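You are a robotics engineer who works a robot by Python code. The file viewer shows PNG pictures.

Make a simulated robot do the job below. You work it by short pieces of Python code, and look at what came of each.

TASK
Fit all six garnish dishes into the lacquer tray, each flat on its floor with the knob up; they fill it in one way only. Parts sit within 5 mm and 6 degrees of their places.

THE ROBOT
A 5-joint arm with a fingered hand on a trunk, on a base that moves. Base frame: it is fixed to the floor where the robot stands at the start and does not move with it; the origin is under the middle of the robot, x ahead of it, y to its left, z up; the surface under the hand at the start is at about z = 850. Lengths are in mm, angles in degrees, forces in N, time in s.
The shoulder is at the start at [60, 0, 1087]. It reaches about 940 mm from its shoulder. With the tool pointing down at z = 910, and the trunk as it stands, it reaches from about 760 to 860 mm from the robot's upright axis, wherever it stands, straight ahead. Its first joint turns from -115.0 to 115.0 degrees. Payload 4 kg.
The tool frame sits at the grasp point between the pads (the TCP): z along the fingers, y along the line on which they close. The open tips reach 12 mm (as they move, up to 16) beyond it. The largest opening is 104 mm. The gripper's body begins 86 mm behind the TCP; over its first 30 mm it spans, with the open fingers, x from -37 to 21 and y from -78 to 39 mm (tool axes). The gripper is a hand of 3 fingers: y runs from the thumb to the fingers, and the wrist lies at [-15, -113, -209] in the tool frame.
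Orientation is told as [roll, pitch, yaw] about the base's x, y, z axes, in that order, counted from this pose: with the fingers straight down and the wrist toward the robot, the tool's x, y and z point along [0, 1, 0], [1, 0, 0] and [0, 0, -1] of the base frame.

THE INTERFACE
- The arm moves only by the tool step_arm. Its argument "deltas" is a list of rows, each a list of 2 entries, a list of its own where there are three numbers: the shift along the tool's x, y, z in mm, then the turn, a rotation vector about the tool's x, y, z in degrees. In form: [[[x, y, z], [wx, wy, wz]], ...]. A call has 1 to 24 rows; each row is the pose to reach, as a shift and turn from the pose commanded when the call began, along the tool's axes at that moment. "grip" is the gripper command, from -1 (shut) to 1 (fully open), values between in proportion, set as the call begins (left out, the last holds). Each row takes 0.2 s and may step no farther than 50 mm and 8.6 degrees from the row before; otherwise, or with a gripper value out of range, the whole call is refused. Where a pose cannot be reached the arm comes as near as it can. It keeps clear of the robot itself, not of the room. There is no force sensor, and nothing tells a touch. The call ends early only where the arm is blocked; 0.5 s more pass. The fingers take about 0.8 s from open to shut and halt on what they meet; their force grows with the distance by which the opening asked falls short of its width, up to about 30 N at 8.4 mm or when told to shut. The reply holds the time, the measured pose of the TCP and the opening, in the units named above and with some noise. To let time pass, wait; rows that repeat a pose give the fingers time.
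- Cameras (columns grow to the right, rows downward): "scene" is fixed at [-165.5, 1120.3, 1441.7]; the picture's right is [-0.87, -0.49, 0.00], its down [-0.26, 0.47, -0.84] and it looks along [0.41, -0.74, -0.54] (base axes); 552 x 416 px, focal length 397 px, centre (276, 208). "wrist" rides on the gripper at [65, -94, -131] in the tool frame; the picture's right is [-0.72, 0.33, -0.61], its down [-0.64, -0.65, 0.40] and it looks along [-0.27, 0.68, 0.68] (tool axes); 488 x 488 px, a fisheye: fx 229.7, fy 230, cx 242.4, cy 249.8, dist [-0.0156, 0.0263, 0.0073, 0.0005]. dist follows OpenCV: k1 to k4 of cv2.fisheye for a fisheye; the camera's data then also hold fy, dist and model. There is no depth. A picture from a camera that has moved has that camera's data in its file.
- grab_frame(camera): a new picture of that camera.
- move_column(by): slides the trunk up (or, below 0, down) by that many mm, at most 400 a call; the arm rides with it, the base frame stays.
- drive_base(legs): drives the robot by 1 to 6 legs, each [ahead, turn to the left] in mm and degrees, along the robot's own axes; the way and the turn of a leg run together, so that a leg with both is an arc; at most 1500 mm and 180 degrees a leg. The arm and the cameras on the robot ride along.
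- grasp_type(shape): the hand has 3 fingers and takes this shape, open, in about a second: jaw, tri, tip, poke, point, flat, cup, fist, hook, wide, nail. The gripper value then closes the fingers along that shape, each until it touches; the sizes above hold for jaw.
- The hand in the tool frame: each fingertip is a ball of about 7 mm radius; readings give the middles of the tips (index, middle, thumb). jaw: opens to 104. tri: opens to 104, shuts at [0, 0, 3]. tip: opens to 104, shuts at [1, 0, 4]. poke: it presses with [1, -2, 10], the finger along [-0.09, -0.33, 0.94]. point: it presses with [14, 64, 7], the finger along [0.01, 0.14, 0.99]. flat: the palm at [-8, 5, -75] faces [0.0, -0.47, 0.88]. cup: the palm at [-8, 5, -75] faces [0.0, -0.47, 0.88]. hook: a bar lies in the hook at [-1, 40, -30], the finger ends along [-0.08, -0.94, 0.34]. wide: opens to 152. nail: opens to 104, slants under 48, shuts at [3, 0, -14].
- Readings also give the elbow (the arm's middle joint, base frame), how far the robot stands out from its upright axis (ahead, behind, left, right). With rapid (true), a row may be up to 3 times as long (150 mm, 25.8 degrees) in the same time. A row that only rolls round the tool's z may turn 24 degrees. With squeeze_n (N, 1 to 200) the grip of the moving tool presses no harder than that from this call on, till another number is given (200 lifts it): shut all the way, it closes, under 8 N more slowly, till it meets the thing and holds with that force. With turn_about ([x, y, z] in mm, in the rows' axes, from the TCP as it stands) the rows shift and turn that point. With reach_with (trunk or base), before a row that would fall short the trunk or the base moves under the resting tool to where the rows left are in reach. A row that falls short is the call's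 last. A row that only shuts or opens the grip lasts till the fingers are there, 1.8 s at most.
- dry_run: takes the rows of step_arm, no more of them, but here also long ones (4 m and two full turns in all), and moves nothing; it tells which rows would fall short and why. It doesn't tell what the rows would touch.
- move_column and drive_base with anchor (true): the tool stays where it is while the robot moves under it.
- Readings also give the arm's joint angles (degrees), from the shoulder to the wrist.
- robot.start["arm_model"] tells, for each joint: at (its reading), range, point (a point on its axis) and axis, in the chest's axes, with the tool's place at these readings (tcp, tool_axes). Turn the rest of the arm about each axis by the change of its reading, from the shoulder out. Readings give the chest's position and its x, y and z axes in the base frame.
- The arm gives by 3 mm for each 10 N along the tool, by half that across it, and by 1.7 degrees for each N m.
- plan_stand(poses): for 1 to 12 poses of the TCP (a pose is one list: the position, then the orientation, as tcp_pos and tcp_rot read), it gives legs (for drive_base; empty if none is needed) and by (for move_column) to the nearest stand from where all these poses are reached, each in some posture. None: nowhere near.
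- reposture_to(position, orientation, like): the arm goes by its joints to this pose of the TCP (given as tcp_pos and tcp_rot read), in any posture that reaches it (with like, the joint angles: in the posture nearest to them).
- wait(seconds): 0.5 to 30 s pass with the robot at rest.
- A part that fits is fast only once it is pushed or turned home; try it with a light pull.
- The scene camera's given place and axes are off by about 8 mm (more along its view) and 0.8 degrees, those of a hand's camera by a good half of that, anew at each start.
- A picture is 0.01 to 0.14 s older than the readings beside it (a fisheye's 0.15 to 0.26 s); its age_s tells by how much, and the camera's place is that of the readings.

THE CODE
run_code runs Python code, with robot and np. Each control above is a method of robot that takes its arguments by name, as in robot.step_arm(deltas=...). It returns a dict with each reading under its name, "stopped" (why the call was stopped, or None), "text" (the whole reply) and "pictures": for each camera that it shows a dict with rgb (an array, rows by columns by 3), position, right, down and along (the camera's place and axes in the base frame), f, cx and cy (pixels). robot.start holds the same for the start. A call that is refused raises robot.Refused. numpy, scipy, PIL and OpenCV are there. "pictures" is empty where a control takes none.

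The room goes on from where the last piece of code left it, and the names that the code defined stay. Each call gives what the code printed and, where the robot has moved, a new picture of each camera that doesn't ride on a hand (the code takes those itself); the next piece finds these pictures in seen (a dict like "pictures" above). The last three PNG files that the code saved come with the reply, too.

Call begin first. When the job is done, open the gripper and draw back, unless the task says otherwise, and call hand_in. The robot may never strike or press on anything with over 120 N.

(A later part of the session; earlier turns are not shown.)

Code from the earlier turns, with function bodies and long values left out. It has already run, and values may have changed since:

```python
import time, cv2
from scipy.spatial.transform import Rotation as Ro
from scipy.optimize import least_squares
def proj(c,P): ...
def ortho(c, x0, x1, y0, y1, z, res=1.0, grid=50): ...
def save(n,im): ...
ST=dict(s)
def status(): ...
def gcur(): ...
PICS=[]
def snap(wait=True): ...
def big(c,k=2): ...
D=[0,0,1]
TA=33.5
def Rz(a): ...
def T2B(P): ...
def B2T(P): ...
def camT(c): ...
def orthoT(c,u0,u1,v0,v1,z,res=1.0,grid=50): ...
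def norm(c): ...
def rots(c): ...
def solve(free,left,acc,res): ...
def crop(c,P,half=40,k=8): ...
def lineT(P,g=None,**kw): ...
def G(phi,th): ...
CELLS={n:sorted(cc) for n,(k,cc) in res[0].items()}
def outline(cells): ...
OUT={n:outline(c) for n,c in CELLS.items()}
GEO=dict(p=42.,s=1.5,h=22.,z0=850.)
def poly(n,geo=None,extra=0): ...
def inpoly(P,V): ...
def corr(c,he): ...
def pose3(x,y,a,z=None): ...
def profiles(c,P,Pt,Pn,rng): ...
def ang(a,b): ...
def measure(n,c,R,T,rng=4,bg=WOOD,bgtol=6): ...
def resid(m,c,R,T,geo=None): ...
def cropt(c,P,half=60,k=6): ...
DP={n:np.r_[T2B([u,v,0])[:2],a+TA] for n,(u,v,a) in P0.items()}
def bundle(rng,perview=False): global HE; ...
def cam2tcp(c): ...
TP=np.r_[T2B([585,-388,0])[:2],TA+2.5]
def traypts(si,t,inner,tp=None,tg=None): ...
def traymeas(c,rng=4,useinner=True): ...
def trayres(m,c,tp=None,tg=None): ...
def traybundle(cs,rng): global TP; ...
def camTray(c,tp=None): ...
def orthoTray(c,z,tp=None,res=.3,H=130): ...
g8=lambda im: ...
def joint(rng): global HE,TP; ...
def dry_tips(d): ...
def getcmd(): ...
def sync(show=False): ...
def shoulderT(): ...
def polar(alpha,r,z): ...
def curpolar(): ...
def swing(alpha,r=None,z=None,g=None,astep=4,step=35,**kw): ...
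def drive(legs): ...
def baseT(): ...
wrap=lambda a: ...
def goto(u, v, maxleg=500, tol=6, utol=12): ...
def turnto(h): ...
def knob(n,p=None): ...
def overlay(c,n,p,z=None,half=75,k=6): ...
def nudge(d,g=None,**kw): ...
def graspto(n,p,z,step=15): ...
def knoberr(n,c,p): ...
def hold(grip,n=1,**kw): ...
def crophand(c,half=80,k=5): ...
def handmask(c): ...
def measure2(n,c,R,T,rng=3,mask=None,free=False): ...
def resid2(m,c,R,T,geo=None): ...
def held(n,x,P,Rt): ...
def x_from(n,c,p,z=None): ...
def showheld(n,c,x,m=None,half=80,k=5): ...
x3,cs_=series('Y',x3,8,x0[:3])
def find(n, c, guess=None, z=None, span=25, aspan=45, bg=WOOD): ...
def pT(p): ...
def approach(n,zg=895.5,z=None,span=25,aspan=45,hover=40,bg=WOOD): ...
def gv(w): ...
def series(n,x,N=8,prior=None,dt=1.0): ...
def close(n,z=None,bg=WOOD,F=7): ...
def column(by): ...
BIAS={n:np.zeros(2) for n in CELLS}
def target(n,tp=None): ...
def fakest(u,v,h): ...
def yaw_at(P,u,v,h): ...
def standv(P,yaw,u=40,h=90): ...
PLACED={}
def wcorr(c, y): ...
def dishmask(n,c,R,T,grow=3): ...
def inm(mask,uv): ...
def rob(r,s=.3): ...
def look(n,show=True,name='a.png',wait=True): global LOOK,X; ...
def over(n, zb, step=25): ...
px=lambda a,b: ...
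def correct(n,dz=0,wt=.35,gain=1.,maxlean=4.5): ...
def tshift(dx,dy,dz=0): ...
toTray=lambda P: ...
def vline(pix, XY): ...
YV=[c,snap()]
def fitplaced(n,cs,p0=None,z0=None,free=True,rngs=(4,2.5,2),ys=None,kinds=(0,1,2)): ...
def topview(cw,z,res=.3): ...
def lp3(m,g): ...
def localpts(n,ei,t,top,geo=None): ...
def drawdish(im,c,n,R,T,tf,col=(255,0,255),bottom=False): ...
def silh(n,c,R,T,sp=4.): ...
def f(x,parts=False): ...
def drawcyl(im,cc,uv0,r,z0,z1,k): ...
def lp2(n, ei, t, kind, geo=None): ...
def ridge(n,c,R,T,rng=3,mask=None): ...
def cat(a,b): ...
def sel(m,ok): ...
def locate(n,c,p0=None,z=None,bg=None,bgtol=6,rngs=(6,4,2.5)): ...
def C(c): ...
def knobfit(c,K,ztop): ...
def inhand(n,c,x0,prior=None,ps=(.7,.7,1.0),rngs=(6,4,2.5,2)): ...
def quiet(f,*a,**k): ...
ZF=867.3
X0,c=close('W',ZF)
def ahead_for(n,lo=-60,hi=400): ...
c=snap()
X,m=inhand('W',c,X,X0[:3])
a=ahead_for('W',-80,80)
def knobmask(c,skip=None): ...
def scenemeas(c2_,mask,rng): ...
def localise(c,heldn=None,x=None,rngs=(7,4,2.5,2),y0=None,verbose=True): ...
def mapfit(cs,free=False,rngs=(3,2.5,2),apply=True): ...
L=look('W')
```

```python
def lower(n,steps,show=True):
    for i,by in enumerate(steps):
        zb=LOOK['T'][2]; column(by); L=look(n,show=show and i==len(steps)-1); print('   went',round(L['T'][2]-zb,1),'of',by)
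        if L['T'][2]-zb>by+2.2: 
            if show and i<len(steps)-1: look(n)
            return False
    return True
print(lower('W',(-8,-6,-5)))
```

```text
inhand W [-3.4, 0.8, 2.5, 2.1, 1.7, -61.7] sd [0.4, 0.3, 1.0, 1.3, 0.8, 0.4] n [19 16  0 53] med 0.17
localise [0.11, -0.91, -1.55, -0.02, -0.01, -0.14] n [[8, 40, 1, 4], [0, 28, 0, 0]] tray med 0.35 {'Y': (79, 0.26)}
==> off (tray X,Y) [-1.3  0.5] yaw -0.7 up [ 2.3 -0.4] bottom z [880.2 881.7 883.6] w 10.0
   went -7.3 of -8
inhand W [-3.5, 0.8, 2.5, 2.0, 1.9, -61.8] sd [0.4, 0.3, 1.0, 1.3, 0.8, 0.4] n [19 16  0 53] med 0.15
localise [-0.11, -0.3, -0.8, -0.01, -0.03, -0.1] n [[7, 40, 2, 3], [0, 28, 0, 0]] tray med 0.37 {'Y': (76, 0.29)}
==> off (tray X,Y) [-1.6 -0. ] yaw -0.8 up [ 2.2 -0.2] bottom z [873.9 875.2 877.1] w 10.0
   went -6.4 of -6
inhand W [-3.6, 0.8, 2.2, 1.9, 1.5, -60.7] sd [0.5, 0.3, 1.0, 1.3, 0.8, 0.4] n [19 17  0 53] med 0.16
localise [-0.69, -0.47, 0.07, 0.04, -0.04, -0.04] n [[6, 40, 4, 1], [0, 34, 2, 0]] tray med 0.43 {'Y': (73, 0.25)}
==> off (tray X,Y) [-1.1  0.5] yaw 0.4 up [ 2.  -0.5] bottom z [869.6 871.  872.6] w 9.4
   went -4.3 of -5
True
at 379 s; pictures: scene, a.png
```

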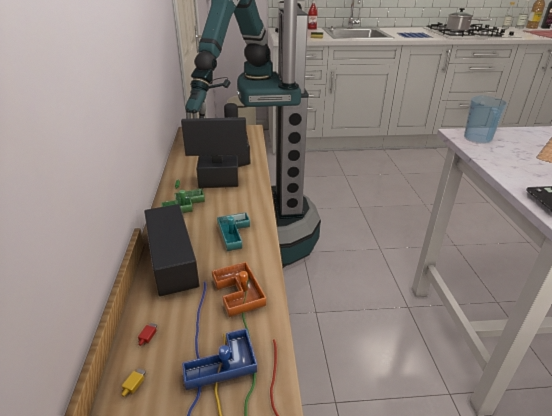

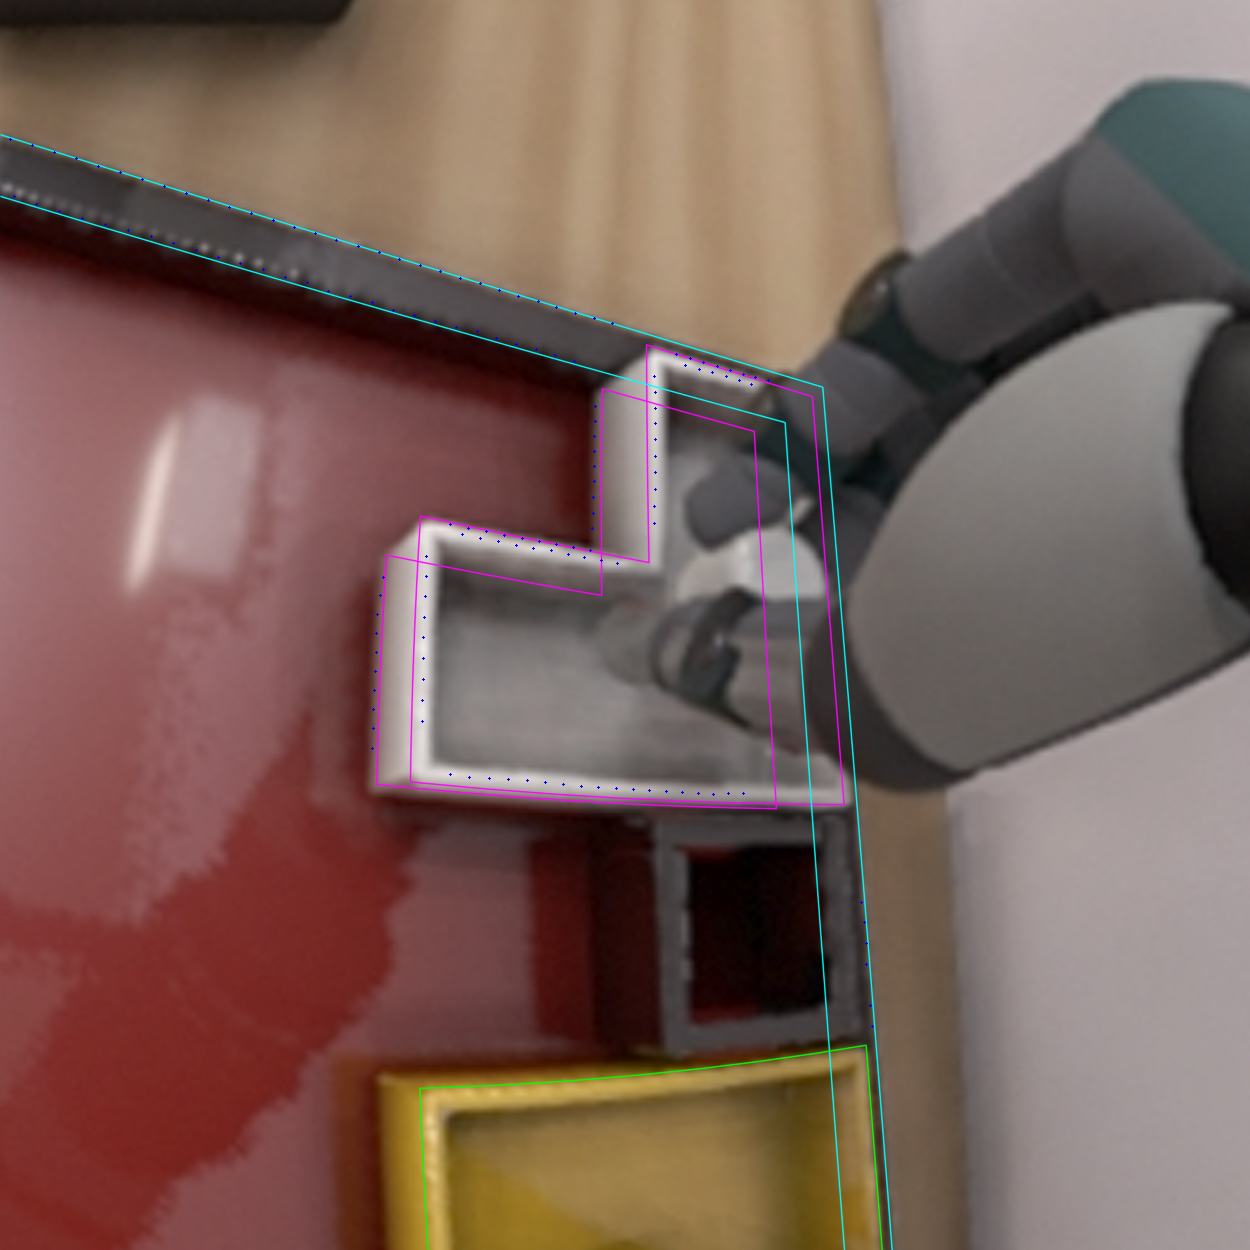

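```python
BIAS['W']=np.array([0.,0.])
tshift(3.0,0.3); L=look('W',show=False); print(lower('W',(-2.5,-2)))
```

```text
inhand W [-3.5, 0.8, 2.1, 2.4, 1.7, -60.2] sd [0.4, 0.3, 1.0, 1.4, 0.8, 0.4] n [20 17  0 53] med 0.18
localise [-1.86, 0.13, -0.24, 0.02, 0.04, -0.12] n [[7, 41, 2, 1], [0, 30, 2, 0]] tray med 0.38 {'Y': (71, 0.2)}
==> off (tray X,Y) [-0.1  0.3] yaw 0.3 up [ 2.6 -0.5] bottom z [868.7 870.5 872.6] w 9.4
inhand W [-3.6, 0.8, 2.1, 2.4, 1.6, -60.2] sd [0.4, 0.3, 1.0, 1.4, 0.8, 0.4] n [20 15  0 53] med 0.18
localise [-0.96, -0.72, -1.35, -0.04, -0.06, -0.04] n [[7, 41, 2, 0], [0, 29, 2, 0]] tray med 0.46 {'Y': (72, 0.3)}
==> off (tray X,Y) [-0.   0.7] yaw 0.4 up [ 2.6 -0.8] bottom z [866.1 868.  870.1] w 9.4
   went -2.5 of -2.5
inhand W [-3.6, 0.8, 2.2, 1.7, 1.4, -60.2] sd [0.5, 0.3, 1.0, 1.3, 0.8, 0.4] n [19 16  0 53] med 0.15
localise [-1.31, 0.09, -0.74, -0.01, -0.03, -0.04] n [[7, 41, 2, 0], [0, 27, 1, 0]] tray med 0.42 {'Y': (69, 0.25)}
==> off (tray X,Y) [0.1 0.9] yaw 0.5 up [ 1.9 -0.5] bottom z [865.5 866.9 868.5] w 9.2
   went -1.1 of -2
True
at 382 s; pictures: scene, a.png
```

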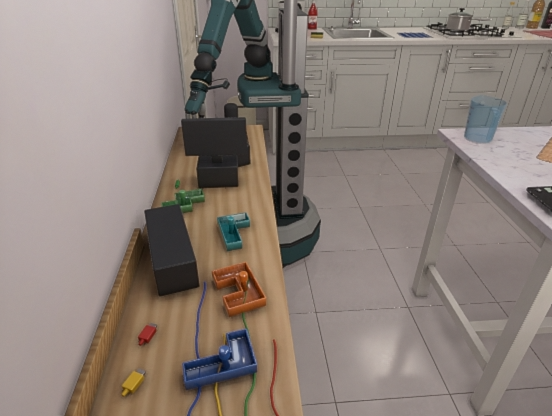

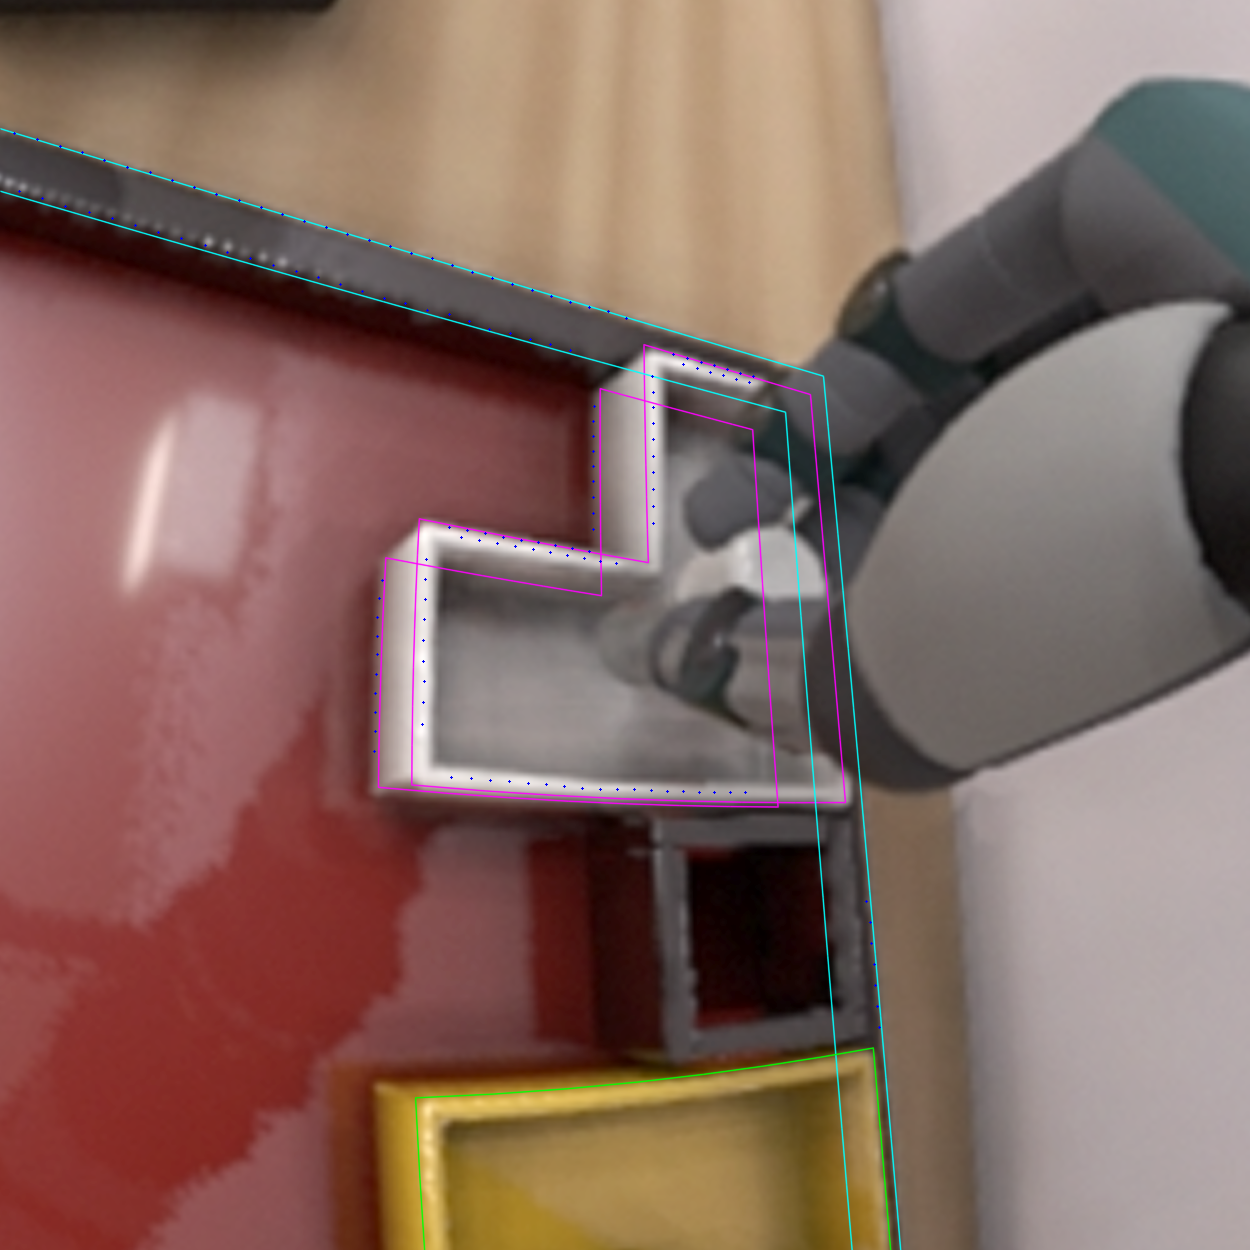

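```python
def release(n,w=32):
    t=target(n); PLACED[n]=np.r_[LOOK['T'][:2],t[2]+LOOK['yaw']]
    hold(gv(w),3); nudge([0,0,20],step=7); nudge([0,0,40],step=15); return snap()
def topview(cw,res=.3):
    H=125; im=ortho(camTray(cw),-H,H,-H,H,ZF+GEO['h'],res,0); im=(255*(im/255.)**.8).astype(np.uint8)
    for n in CELLS:
        if n in PLACED: continue
        V=poly(n)+OUT[n][3]*40; cv2.polylines(im,[np.int32(np.c_[H-V[:,1],H-V[:,0]]/res*16)],True,(0,255,255),1,cv2.LINE_AA,4)
    return im
WV=[release('W')]; column(1087.5-ST['chest position'][2])
for P,g in (([640,-340,1020],G(0,20)),([650,-370,1010],G(-15,20)),([610,-330,1070],G(0,10))):
    lineT(P,g); WV.append(snap())
_=mapfit(WV,True); cw=mapfit(WV)
save('a.png',np.hstack([topview(cw[1]),topview(cw[2])]))
```

```text
Y off [ 0.6 -1.5] yaw -0.4 dz -0.2 tilt -0.2 0.5 n [92, 92, 47, 92]
W off [1.1 0.3] yaw 0.1 dz -0.7 tilt -0.1 -0.1 n [72, 80, 84, 69]
med 0.13
Y off [ 0.7 -1.4] yaw -0.3  n [92, 92, 47, 92]
W off [0.9 0.3] yaw 0.1  n [72, 80, 84, 69]
med 0.14
at 395 s; pictures: scene, a.png
```

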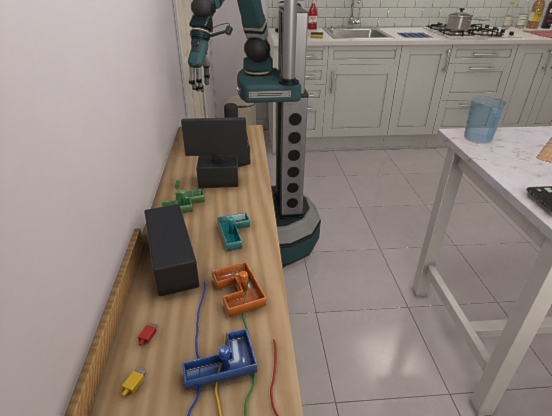

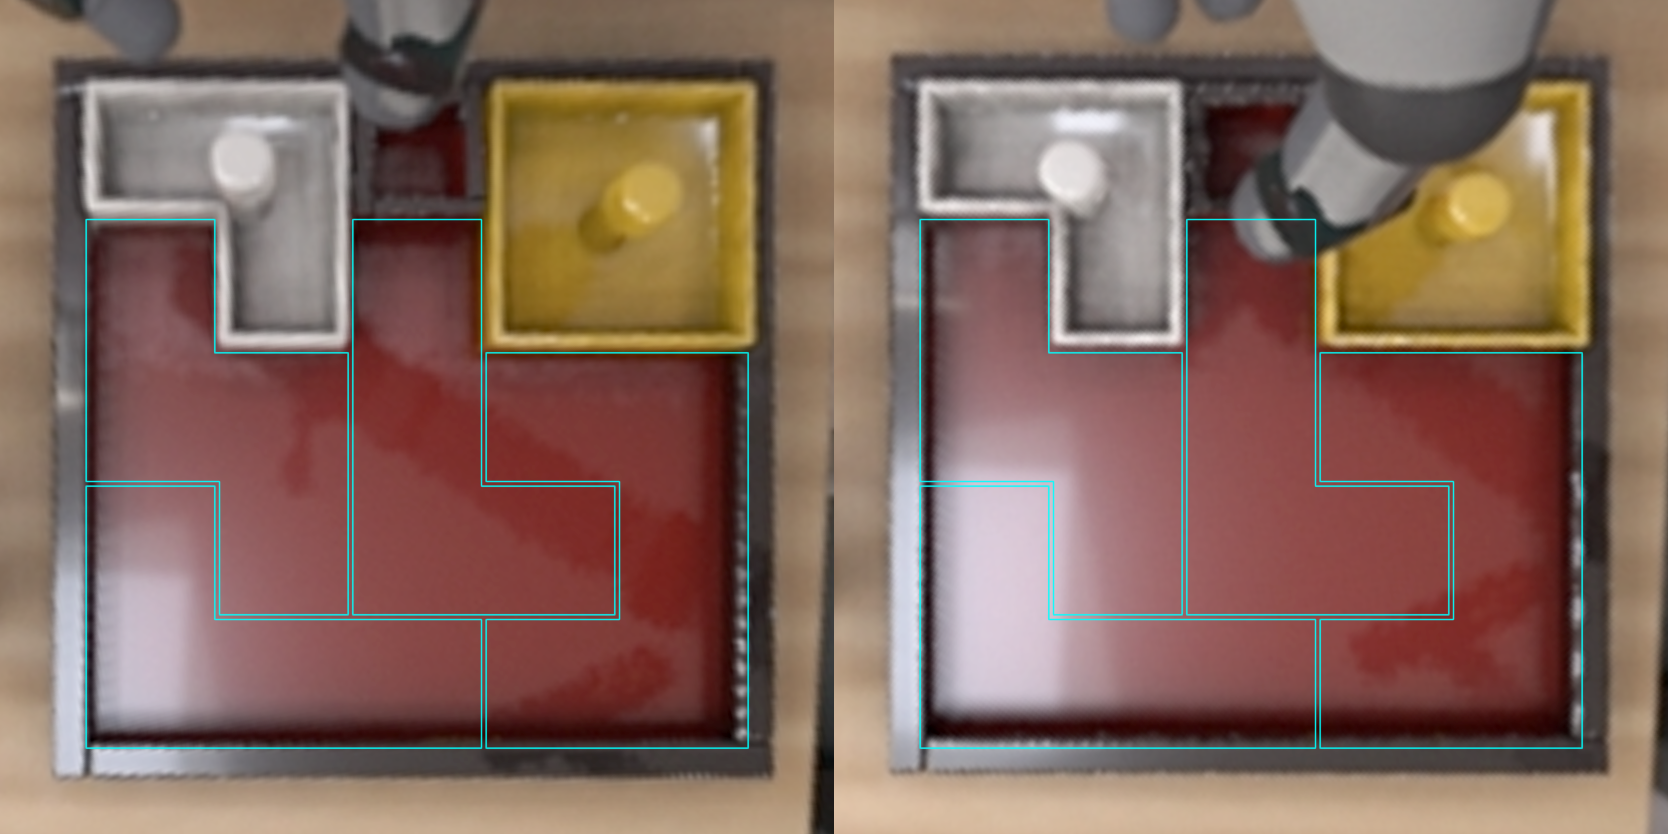

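```python
lineT([560,-400,1150],D); swing(88,430,1160,D,grip=gv(46)); drive([[35-baseT()[0],0]]); swing(0,430,1160,D); turnto(90); swing(10,430,1160,D)
tB=target('B'); K=knob('B'); K[2]=894
v,(q,e)=standv(K,TA+28,38,90); print(v,q,e)
goto(38,v); c=snap(); 
for n in 'BOT':
    p,k,e=locate(n,C(c)); print(n,None if p is None else p-DP[n],k,e)
save('a.png',big(c))
```

```text
drove [[-312.1, 0.0]] -> [  36.  -863.9    2.5] None [286.0, 286.0, 492.0, 326.0]
drove [[0.0, 87.5]] -> [  35.7 -864.1   92.9] None [557.0, 286.0, 326.0, 326.0]
267.490659366849 [ 62.   29.6 112.7   0.7  -0. ] 2.072897308415085e-13
drove [[0.0, -2.9], [500.0, 0.0]] -> [  33.8 -353.5   90.2] None [286.0, 286.0, 326.0, 496.0]
drove [[500.0, 0.0]] -> [ 33.7 160.   90. ] None [286.0, 286.0, 326.0, 496.0]
drove [[107.5, 0.0]] -> [ 33.8 268.6  90. ] None [286.0, 286.0, 326.0, 496.0]
B [ 0.8 -2.3 -0.1] 97 0.15182566401428207
O [-0.6  0.9  0.1] 190 0.19363362326129507
T [-2.  -0.1  0. ] 100 0.17701915211661562
at 424 s; pictures: scene, a.png
```

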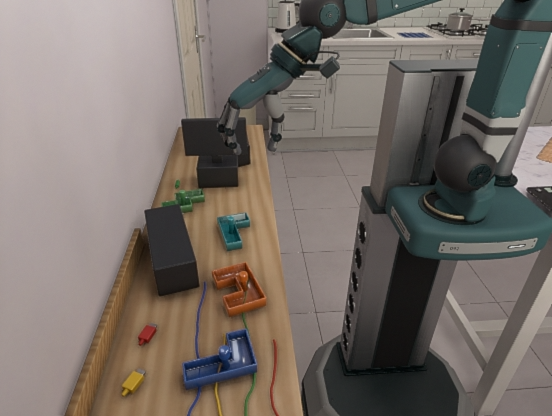

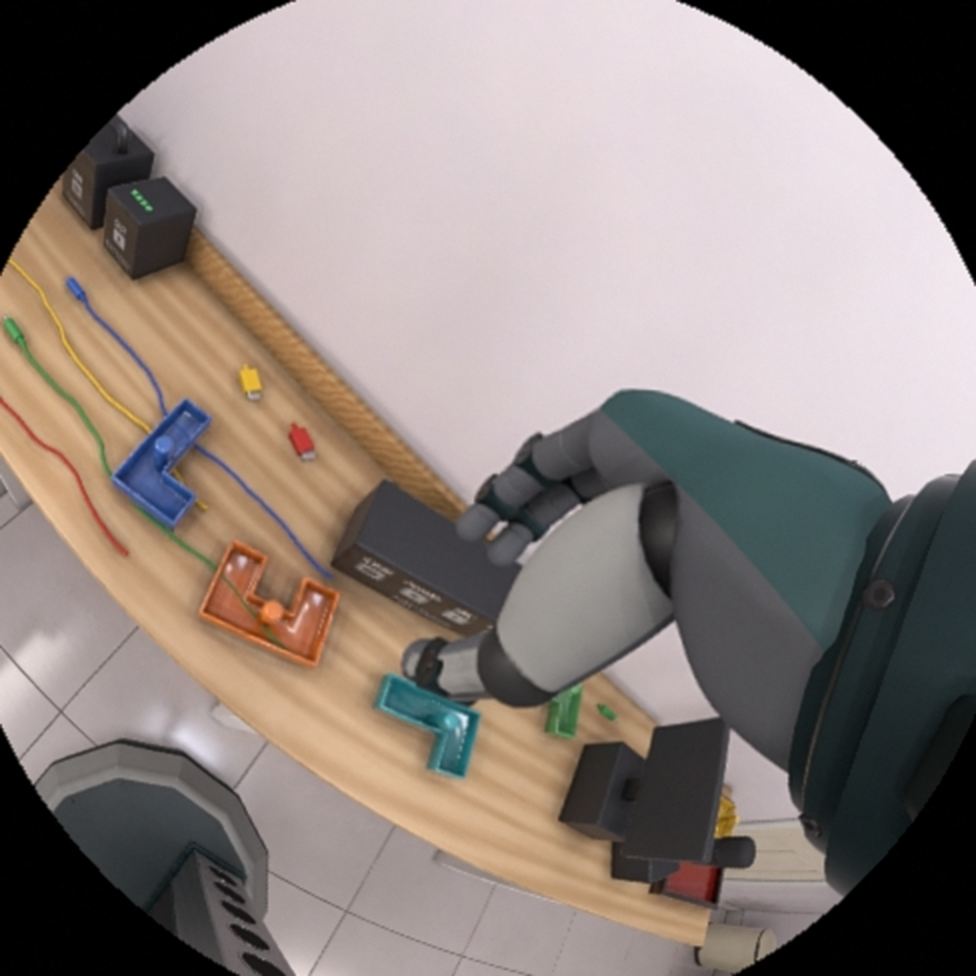

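```python
lineT([520,560,1020],D)
c=approach('B',zg=893.5,span=10,aspan=6,hover=30); save('a.png',overlay(c,'B',DP['B'],half=90,k=5))
X0,c=close('B'); X,m=inhand('B',c,X0)
nudge([0,0,10],step=4); c=snap(); X,m=inhand('B',c,X,X0[:3]); save('b.png',showheld('B',c,X,m,95,5))
```

```text
found B [526.2 598.3  12. ] 155 0.19
hover [524.8 598.6  12.1] 91 0.25 moved [-1.3 -0.5  0.1]
down [525.6 599.1  12.7] 65 0.21 knob err [ 0.5 -1.4  0. ] dz -0.1
  knob err [0.3 0.8 0. ] 893.5702957742994
closed 12.1 [[6.8, 11.8, 4.5], [-11.7, 13.0, 4.1], [-0.4, -12.8, 3.1]]
shift on closing [ 0.1 -0.7 -0.5]
x0 [ -2.2   1.2   2.5   0.    0.  -15.7] tcp z 893.4695963634151
inhand B [-2.0, 1.3, 2.5, -0.1, 1.1, -16.0] sd [0.3, 0.3, 0.8, 1.0, 1.2, 0.3] n [ 0  5  0 65] med 0.14
inhand B [-2.3, 1.4, 2.6, 0.7, 2.0, -19.4] sd [0.3, 0.3, 0.8, 0.9, 1.1, 0.4] n [ 0 20  0 63] med 0.14
at 436 s; pictures: scene, a.png, b.png
```

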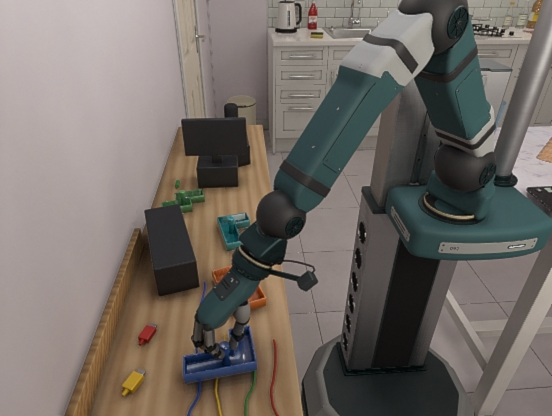

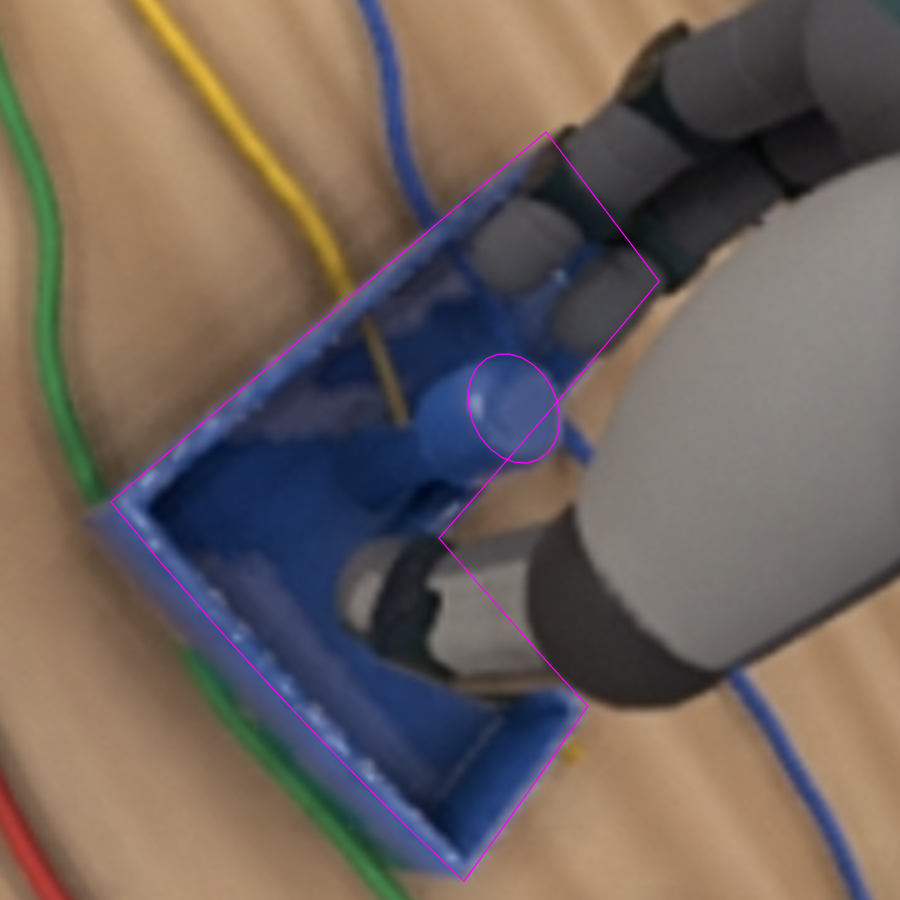

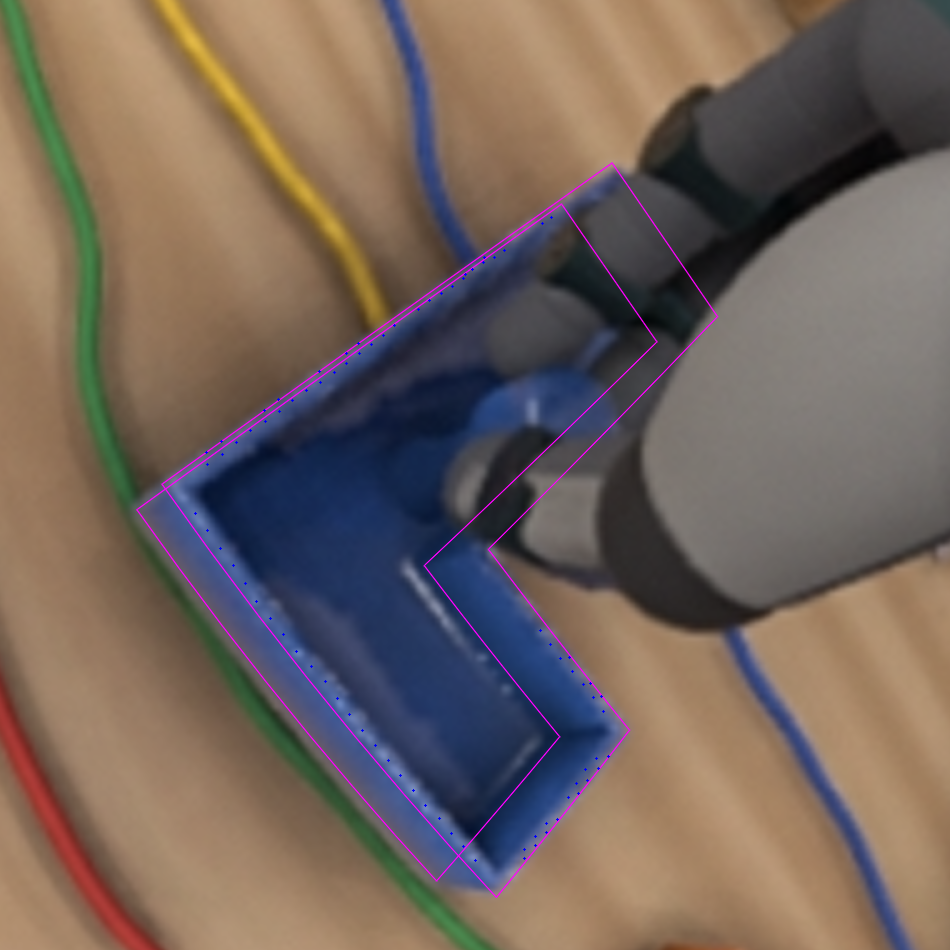

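```python
nudge([0,0,100],step=20); lineT([470,680,1200],D,step=25); lineT([450,720,1400],D,step=25); c=snap(); X,m=inhand('B',c,X,X0[:3]); status()
sc=robot.grab_frame(camera='scene')['pictures']['scene']; R,T=held('B',X,*cam2tcp(c)); print(proj(sc,T),np.linalg.norm(T-sc['position']))
save('a.png',crop(sc,T-[0,0,10],100,8))
```

```text
inhand B [-2.0, 1.1, 2.7, 2.6, 1.4, -18.6] sd [0.3, 0.3, 0.8, 1.4, 1.5, 0.6] n [ 7 12  0 37] med 0.14
t 442.7 tcp [ -21.7  845.6 1399.7] rot [ 0.  -0.1 75. ] err [ 0.4 -3.2 -0.3] [ 0.1 -0.  -0.3] w 9.5 q [48.5 28.  25.3 89.5 -0.1] base [-123.5, 243.3, 123.7] chestz 1083.3
[[284.7  81.7]] 321.90824404342726
at 443 s; pictures: scene, a.png
```

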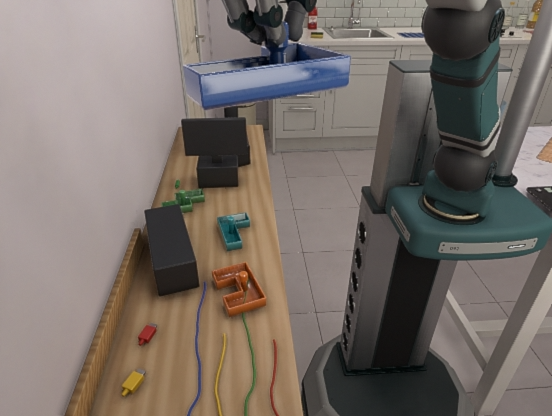

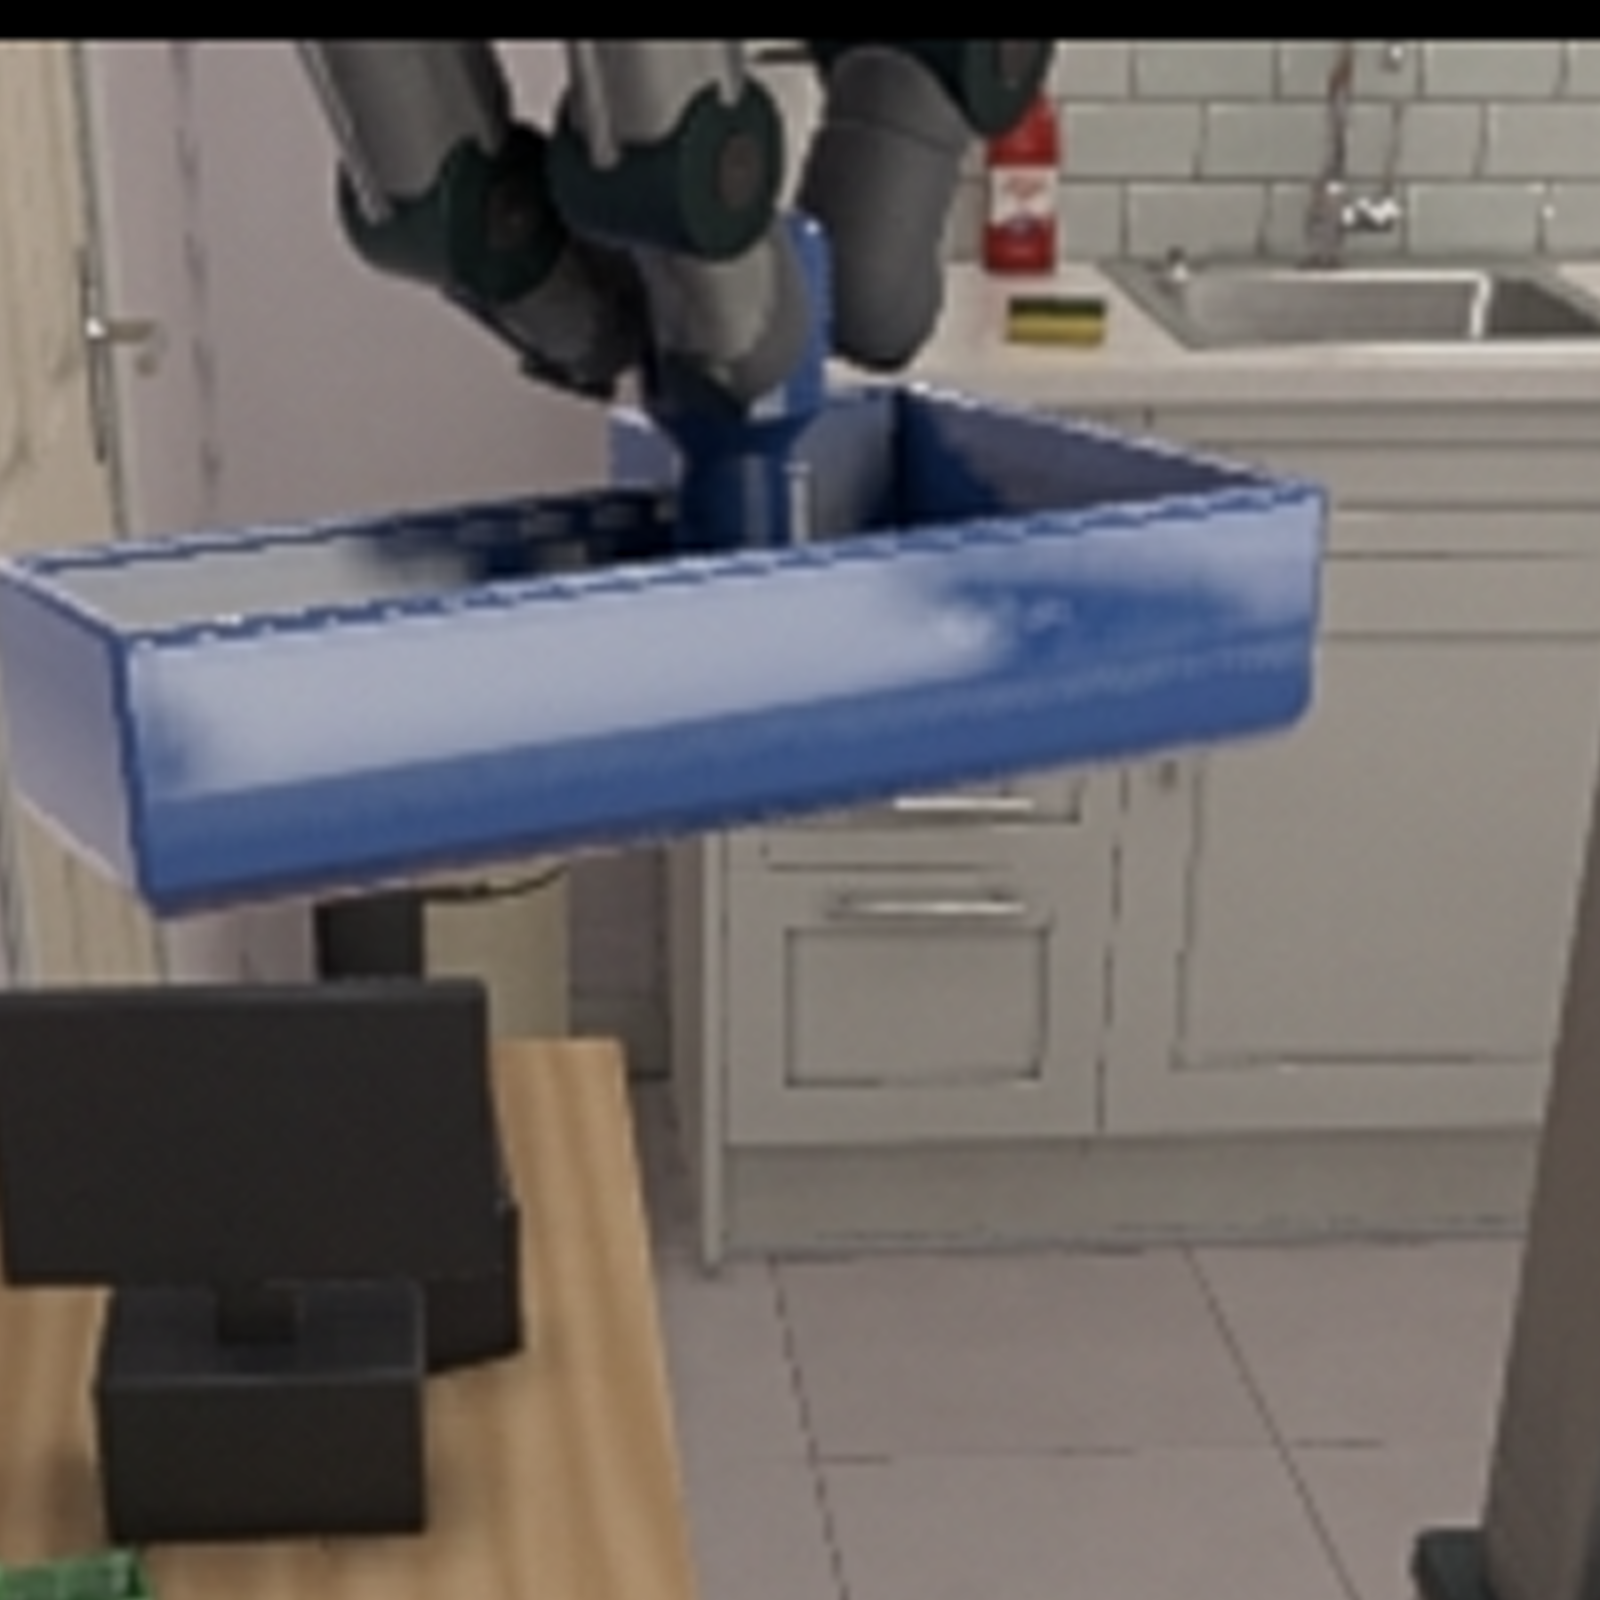

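```python
lineT([460,620,1250],D,step=25); swing(15,430,1160,D,step=25); c=snap(); X,m=inhand('B',c,X,X0[:3])
P=knob('B',tB); P[2]=915; v,(q,e)=standv(P,tB[2]-X[5],36,90); print(v,q,e)
goto(36,v); c=snap(); X,m=inhand('B',c,X,X0[:3]); a=ahead_for('B',-80,80)
# check the wall height on pictures of dishes held in the air
def hcheck(n,c,x):
    cc=C(c); P,Rt=cam2tcp(c); R,T=held(n,x,P,Rt); m=measure2(n,cc,R,T,3.5,handmask(c)); m=sel(m,m['kind']==0)
    if len(m['ei'])<5: return None
    return least_squares(lambda h:resid2(m,cc,R,T+R[:,2]*(GEO['h']-h[0]),dict(GEO,h=h[0],sb=GEO['s'])),[18.],loss='soft_l1',f_scale=.3).x
print(hcheck('B',c,X))
for c_ in cs_[:3]:
    x_,_=quiet(inhand,'Y',c_,[-2,.5,3,0,0,-25.5]); print(x_,hcheck('Y',c_,x_))
save('a.png',showheld('B',c,X,m,95,5))
```

```text
inhand B [-3.2, 1.4, 2.6, 0.7, 0.3, -19.6] sd [0.3, 0.3, 0.8, 1.3, 1.2, 0.5] n [12 15  0 47] med 0.17
-691.9746730880665 [ 67.6  30.2 106.8   6.   -0. ] 7.053785936947273e-14
drove [[-500.0, 0.0]] -> [  31.5 -227.    89.7] None [286.0, 286.0, 326.0, 472.0]
drove [[-464.9, 0.0]] -> [  31.1 -694.6   89.9] None [286.0, 286.0, 326.0, 472.0]
inhand B [-3.0, 1.5, 2.4, 2.0, 2.9, -18.4] sd [0.3, 0.3, 0.8, 1.0, 1.0, 0.4] n [22 13  0 51] med 0.13
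ahead 14.15441007214359 -> [  31.1 -680.8]
[14.5]
[ -2.7   0.7   2.3  -0.4   1.4 -25.3] [14.9]
[ -2.7   0.8   2.2  -0.6   1.6 -25.2] [15.1]
[ -2.7   0.8   2.3  -0.6   1.6 -25.2] [15.]
at 454 s; pictures: scene, a.png
```

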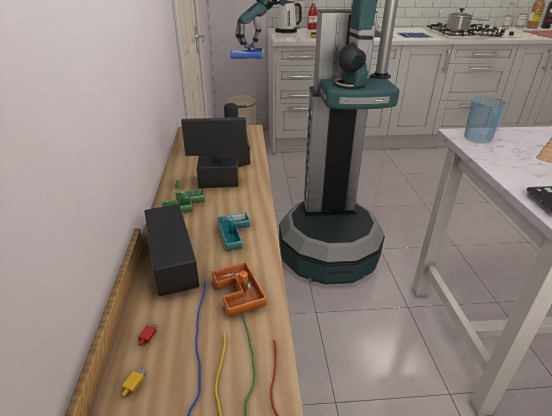

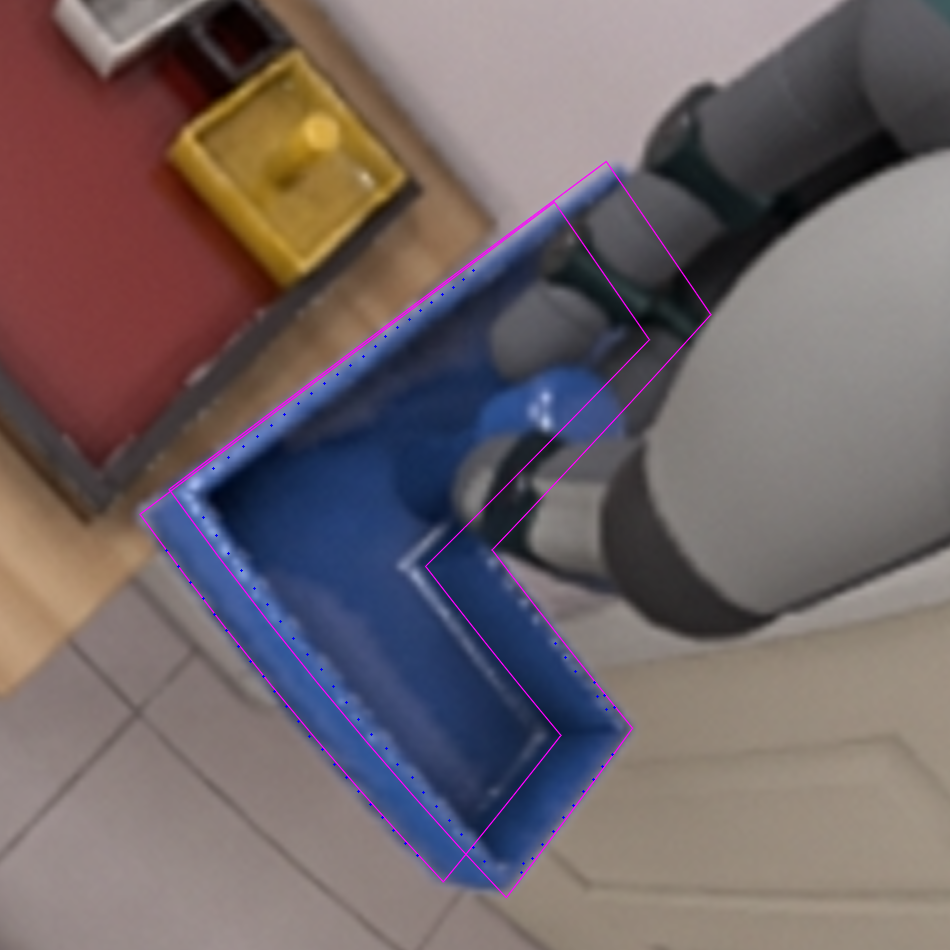

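```python
cS=[c_ for c_ in PICS if c_['tcp'][0][2]>1390][0]; xS,_=quiet(inhand,'B',cS,[-2,1.1,2.7,2.6,1.4,-18.6],X0[:3]); R,T=held('B',xS,*cam2tcp(cS))
u0,v0=proj(sc,T-[0,0,10])[0]; pxs=lambda a,b:np.array([a/8+u0-100,b/8+v0-100])
V=poly('B'); print(V); print(((proj(sc,np.c_[V,np.full(6,17)]@R.T+T)-[u0-100,v0-100])*8).round())
def ff(z):
    Rr=Ro.from_rotvec(z[3:6],degrees=True).as_matrix()@R; Tt=T+z[:3]
    P=lambda xy,h:proj(sc,Rr@np.r_[xy,17-h]+Tt)[0]
    fl=V[np.argmax(V@[1,.1])]; nl=V[np.argmax(V@[-1,1])]; nr_=V[np.argmax(V@[-1,-1])]; fr=V[np.argmax(V@[.3,-1])]
    return np.r_[P(fl,0)-pxs(118,642),P(nl,0)-pxs(1327,490),P(nr_,0)-pxs(897,383),P(fl,z[6])-pxs(150,897),P(nl,z[6])-pxs(1308,705),z[3:6]/3]
o=least_squares(ff,np.r_[np.zeros(6),20]); print(np.round(o.x,1),np.round(o.fun,1))
```

```text
[[-49.3 -49.3]
 [-10.7 -49.3]
 [-10.7  -9.3]
 [ 69.3  -9.3]
 [ 69.3  29.3]
 [-49.3  29.3]]
[[ 977.  385.]
 [ 666.  426.]
 [ 847.  483.]
 [  51.  598.]
 [ 195.  686.]
 [1415.  493.]]
[ 9.1 -0.4  0.5  1.2 -0.8  1.  20.2] [ 0.2  0.2 -0.2 -0.3  0.1 -0.  -0.2 -0.2  0.2  0.2  0.4 -0.3  0.3]
at 454 s; pictures: none, as the robot has not moved
```

```python
BIAS['B']=np.array([-3.,-0.5])
lineT([540,-420,1100],D,step=22); over('B',960,22); over('B',908,15); L=look('B',show=False); correct('B',dz=897-L['T'][2],wt=.25); L=look('B')
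```

```text
inhand B [-2.9, 1.6, 2.2, 0.5, 2.7, -19.3] sd [0.3, 0.4, 0.9, 0.9, 1.0, 0.2] n [ 4 34  0 76] med 0.12
localise [-2.01, -1.29, -0.96, 0.18, -0.03, -0.09] n [[0, 49, 0, 32], [0, 29, 32, 29]] tray med 0.17 {'W': (48, 0.27)}
==> off (tray X,Y) [-1.5 -1.4] yaw 0.6 up [2.5 0.6] bottom z [902.9 906.2 908.8] w 11.9
lean [-0.1 -0. ] left: yaw 0.5 tilt [2.5 0.5] shift [ 0.5  2.  -9.2]
inhand B [-2.9, 1.6, 2.3, 0.3, 2.6, -19.4] sd [0.3, 0.4, 1.0, 0.9, 1.1, 0.2] n [ 4 27  0 75] med 0.13
localise [-0.15, -1.78, -1.2, 0.19, -0.08, -0.15] n [[0, 49, 0, 32], [0, 29, 29, 29]] tray med 0.21 {'W': (51, 0.25)}
==> off (tray X,Y) [ 0.5 -0.4] yaw 0.5 up [2.4 0.7] bottom z [894.3 897.5 900.2] w 11.8
at 462 s; pictures: scene, a.png
```

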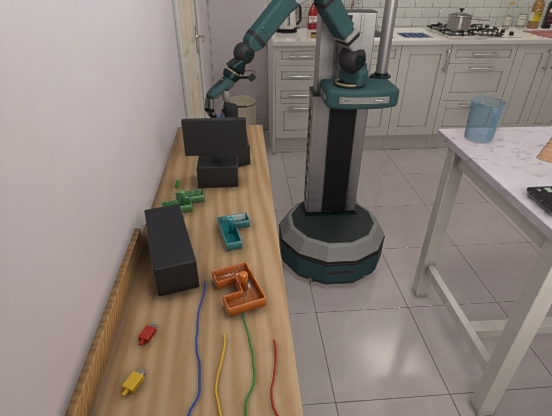

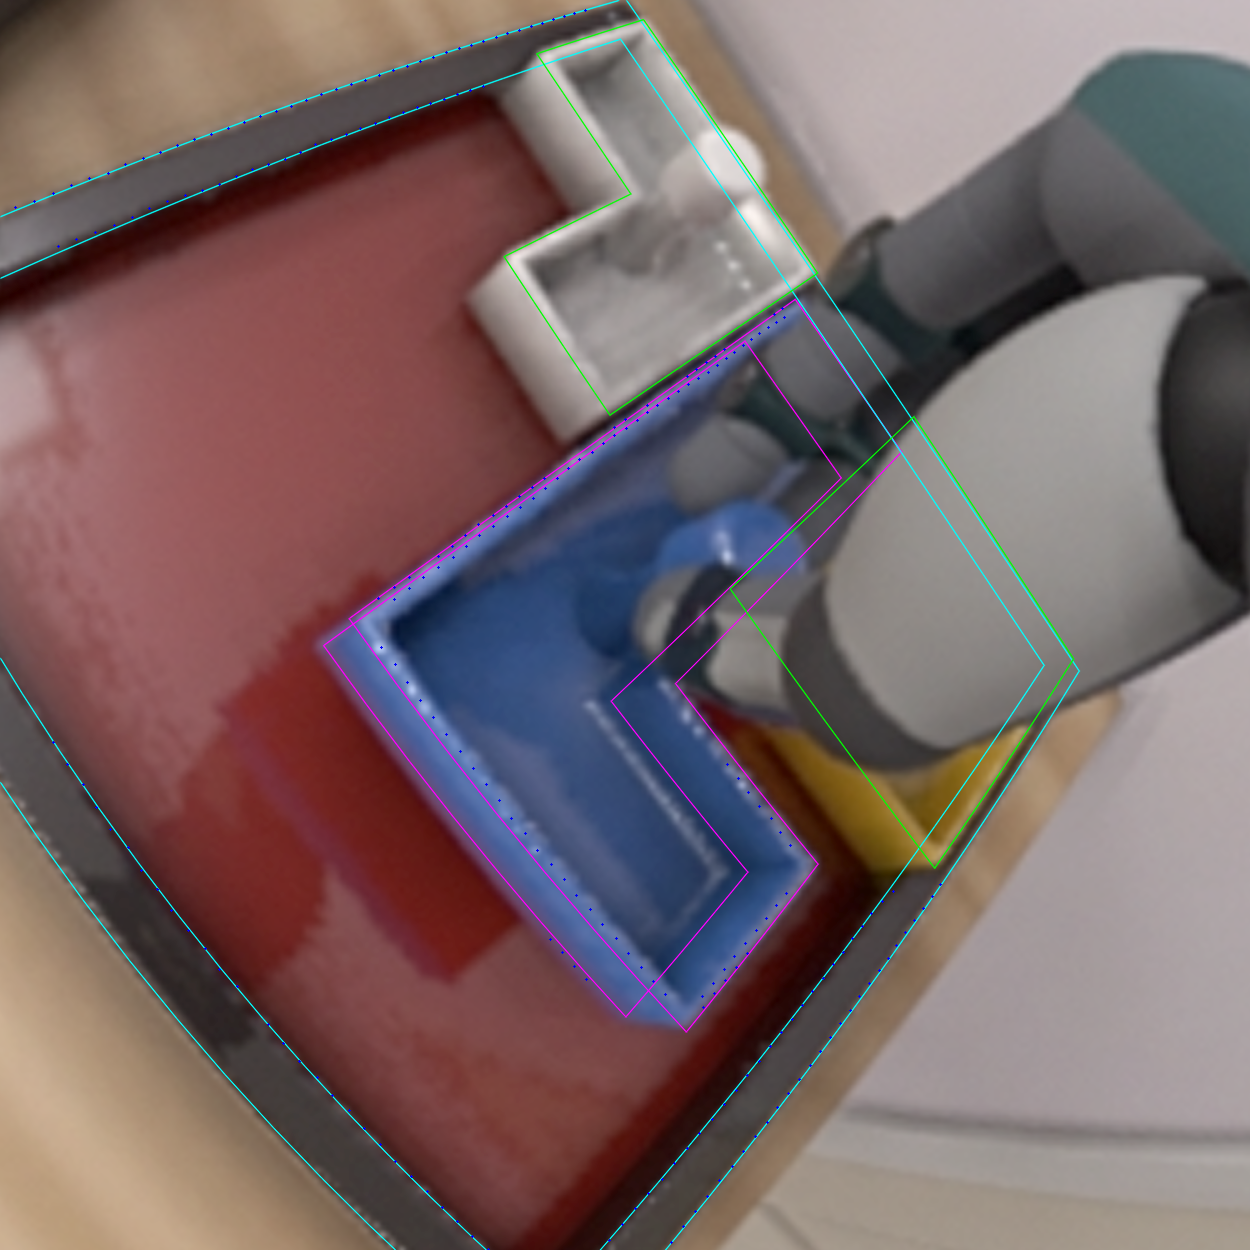

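```python
print(lower('B',(-7,-6,-7,-6)))
```

```text
inhand B [-2.9, 1.6, 2.6, 0.7, 2.0, -20.7] sd [0.3, 0.4, 0.9, 0.9, 1.1, 0.3] n [ 3 27  0 69] med 0.09
localise [-1.68, -1.85, -1.02, 0.21, -0.06, -0.16] n [[0, 49, 0, 32], [0, 26, 30, 29]] tray med 0.21 {'Y': (2, 0.07), 'W': (54, 0.24)}
==> off (tray X,Y) [1.1 0.2] yaw -0.8 up [1.9 0.1] bottom z [888.3 890.6 892.4] w 11.2
   went -6.9 of -7
inhand B [-2.9, 1.6, 2.7, 0.6, 1.9, -20.7] sd [0.3, 0.4, 0.9, 1.0, 1.1, 0.3] n [ 0 30  0 68] med 0.11
localise [-0.28, -1.67, -1.05, 0.23, -0.1, -0.13] n [[0, 49, 0, 32], [0, 28, 28, 29]] tray med 0.19 {'Y': (6, 0.06), 'W': (58, 0.24)}
==> off (tray X,Y) [1.5 0.3] yaw -0.8 up [1.8 0.1] bottom z [881.7 883.9 885.6] w 11.0
   went -6.7 of -6
inhand B [-2.7, 1.6, 3.1, 2.1, 2.1, -19.3] sd [0.3, 0.4, 1.0, 0.9, 1.0, 0.2] n [ 0 39  0 75] med 0.13
localise [-1.12, -1.9, -1.7, 0.2, -0.04, -0.08] n [[0, 49, 0, 32], [0, 37, 21, 29]] tray med 0.16 {'Y': (10, 0.16), 'W': (57, 0.18)}
==> off (tray X,Y) [0.3 1.3] yaw 0.6 up [ 2.4 -1.4] bottom z [873.5 876.6 879.4] w 9.7
   went -7.3 of -7
inhand B [-2.5, 1.5, 3.1, 1.9, 1.7, -19.8] sd [0.3, 0.4, 1.0, 0.9, 1.1, 0.3] n [ 0 35  0 76] med 0.13
localise [-0.83, -1.46, 0.1, 0.23, -0.11, -0.11] n [[0, 49, 0, 32], [0, 34, 30, 29]] tray med 0.16 {'Y': (12, 0.18), 'W': (57, 0.18)}
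==> off (tray X,Y) [0.7 1.5] yaw 0.2 up [ 2.  -1.2] bottom z [868.  870.6 872.9] w 8.9
   went -6.0 of -6
True
at 467 s; pictures: scene, a.png
```

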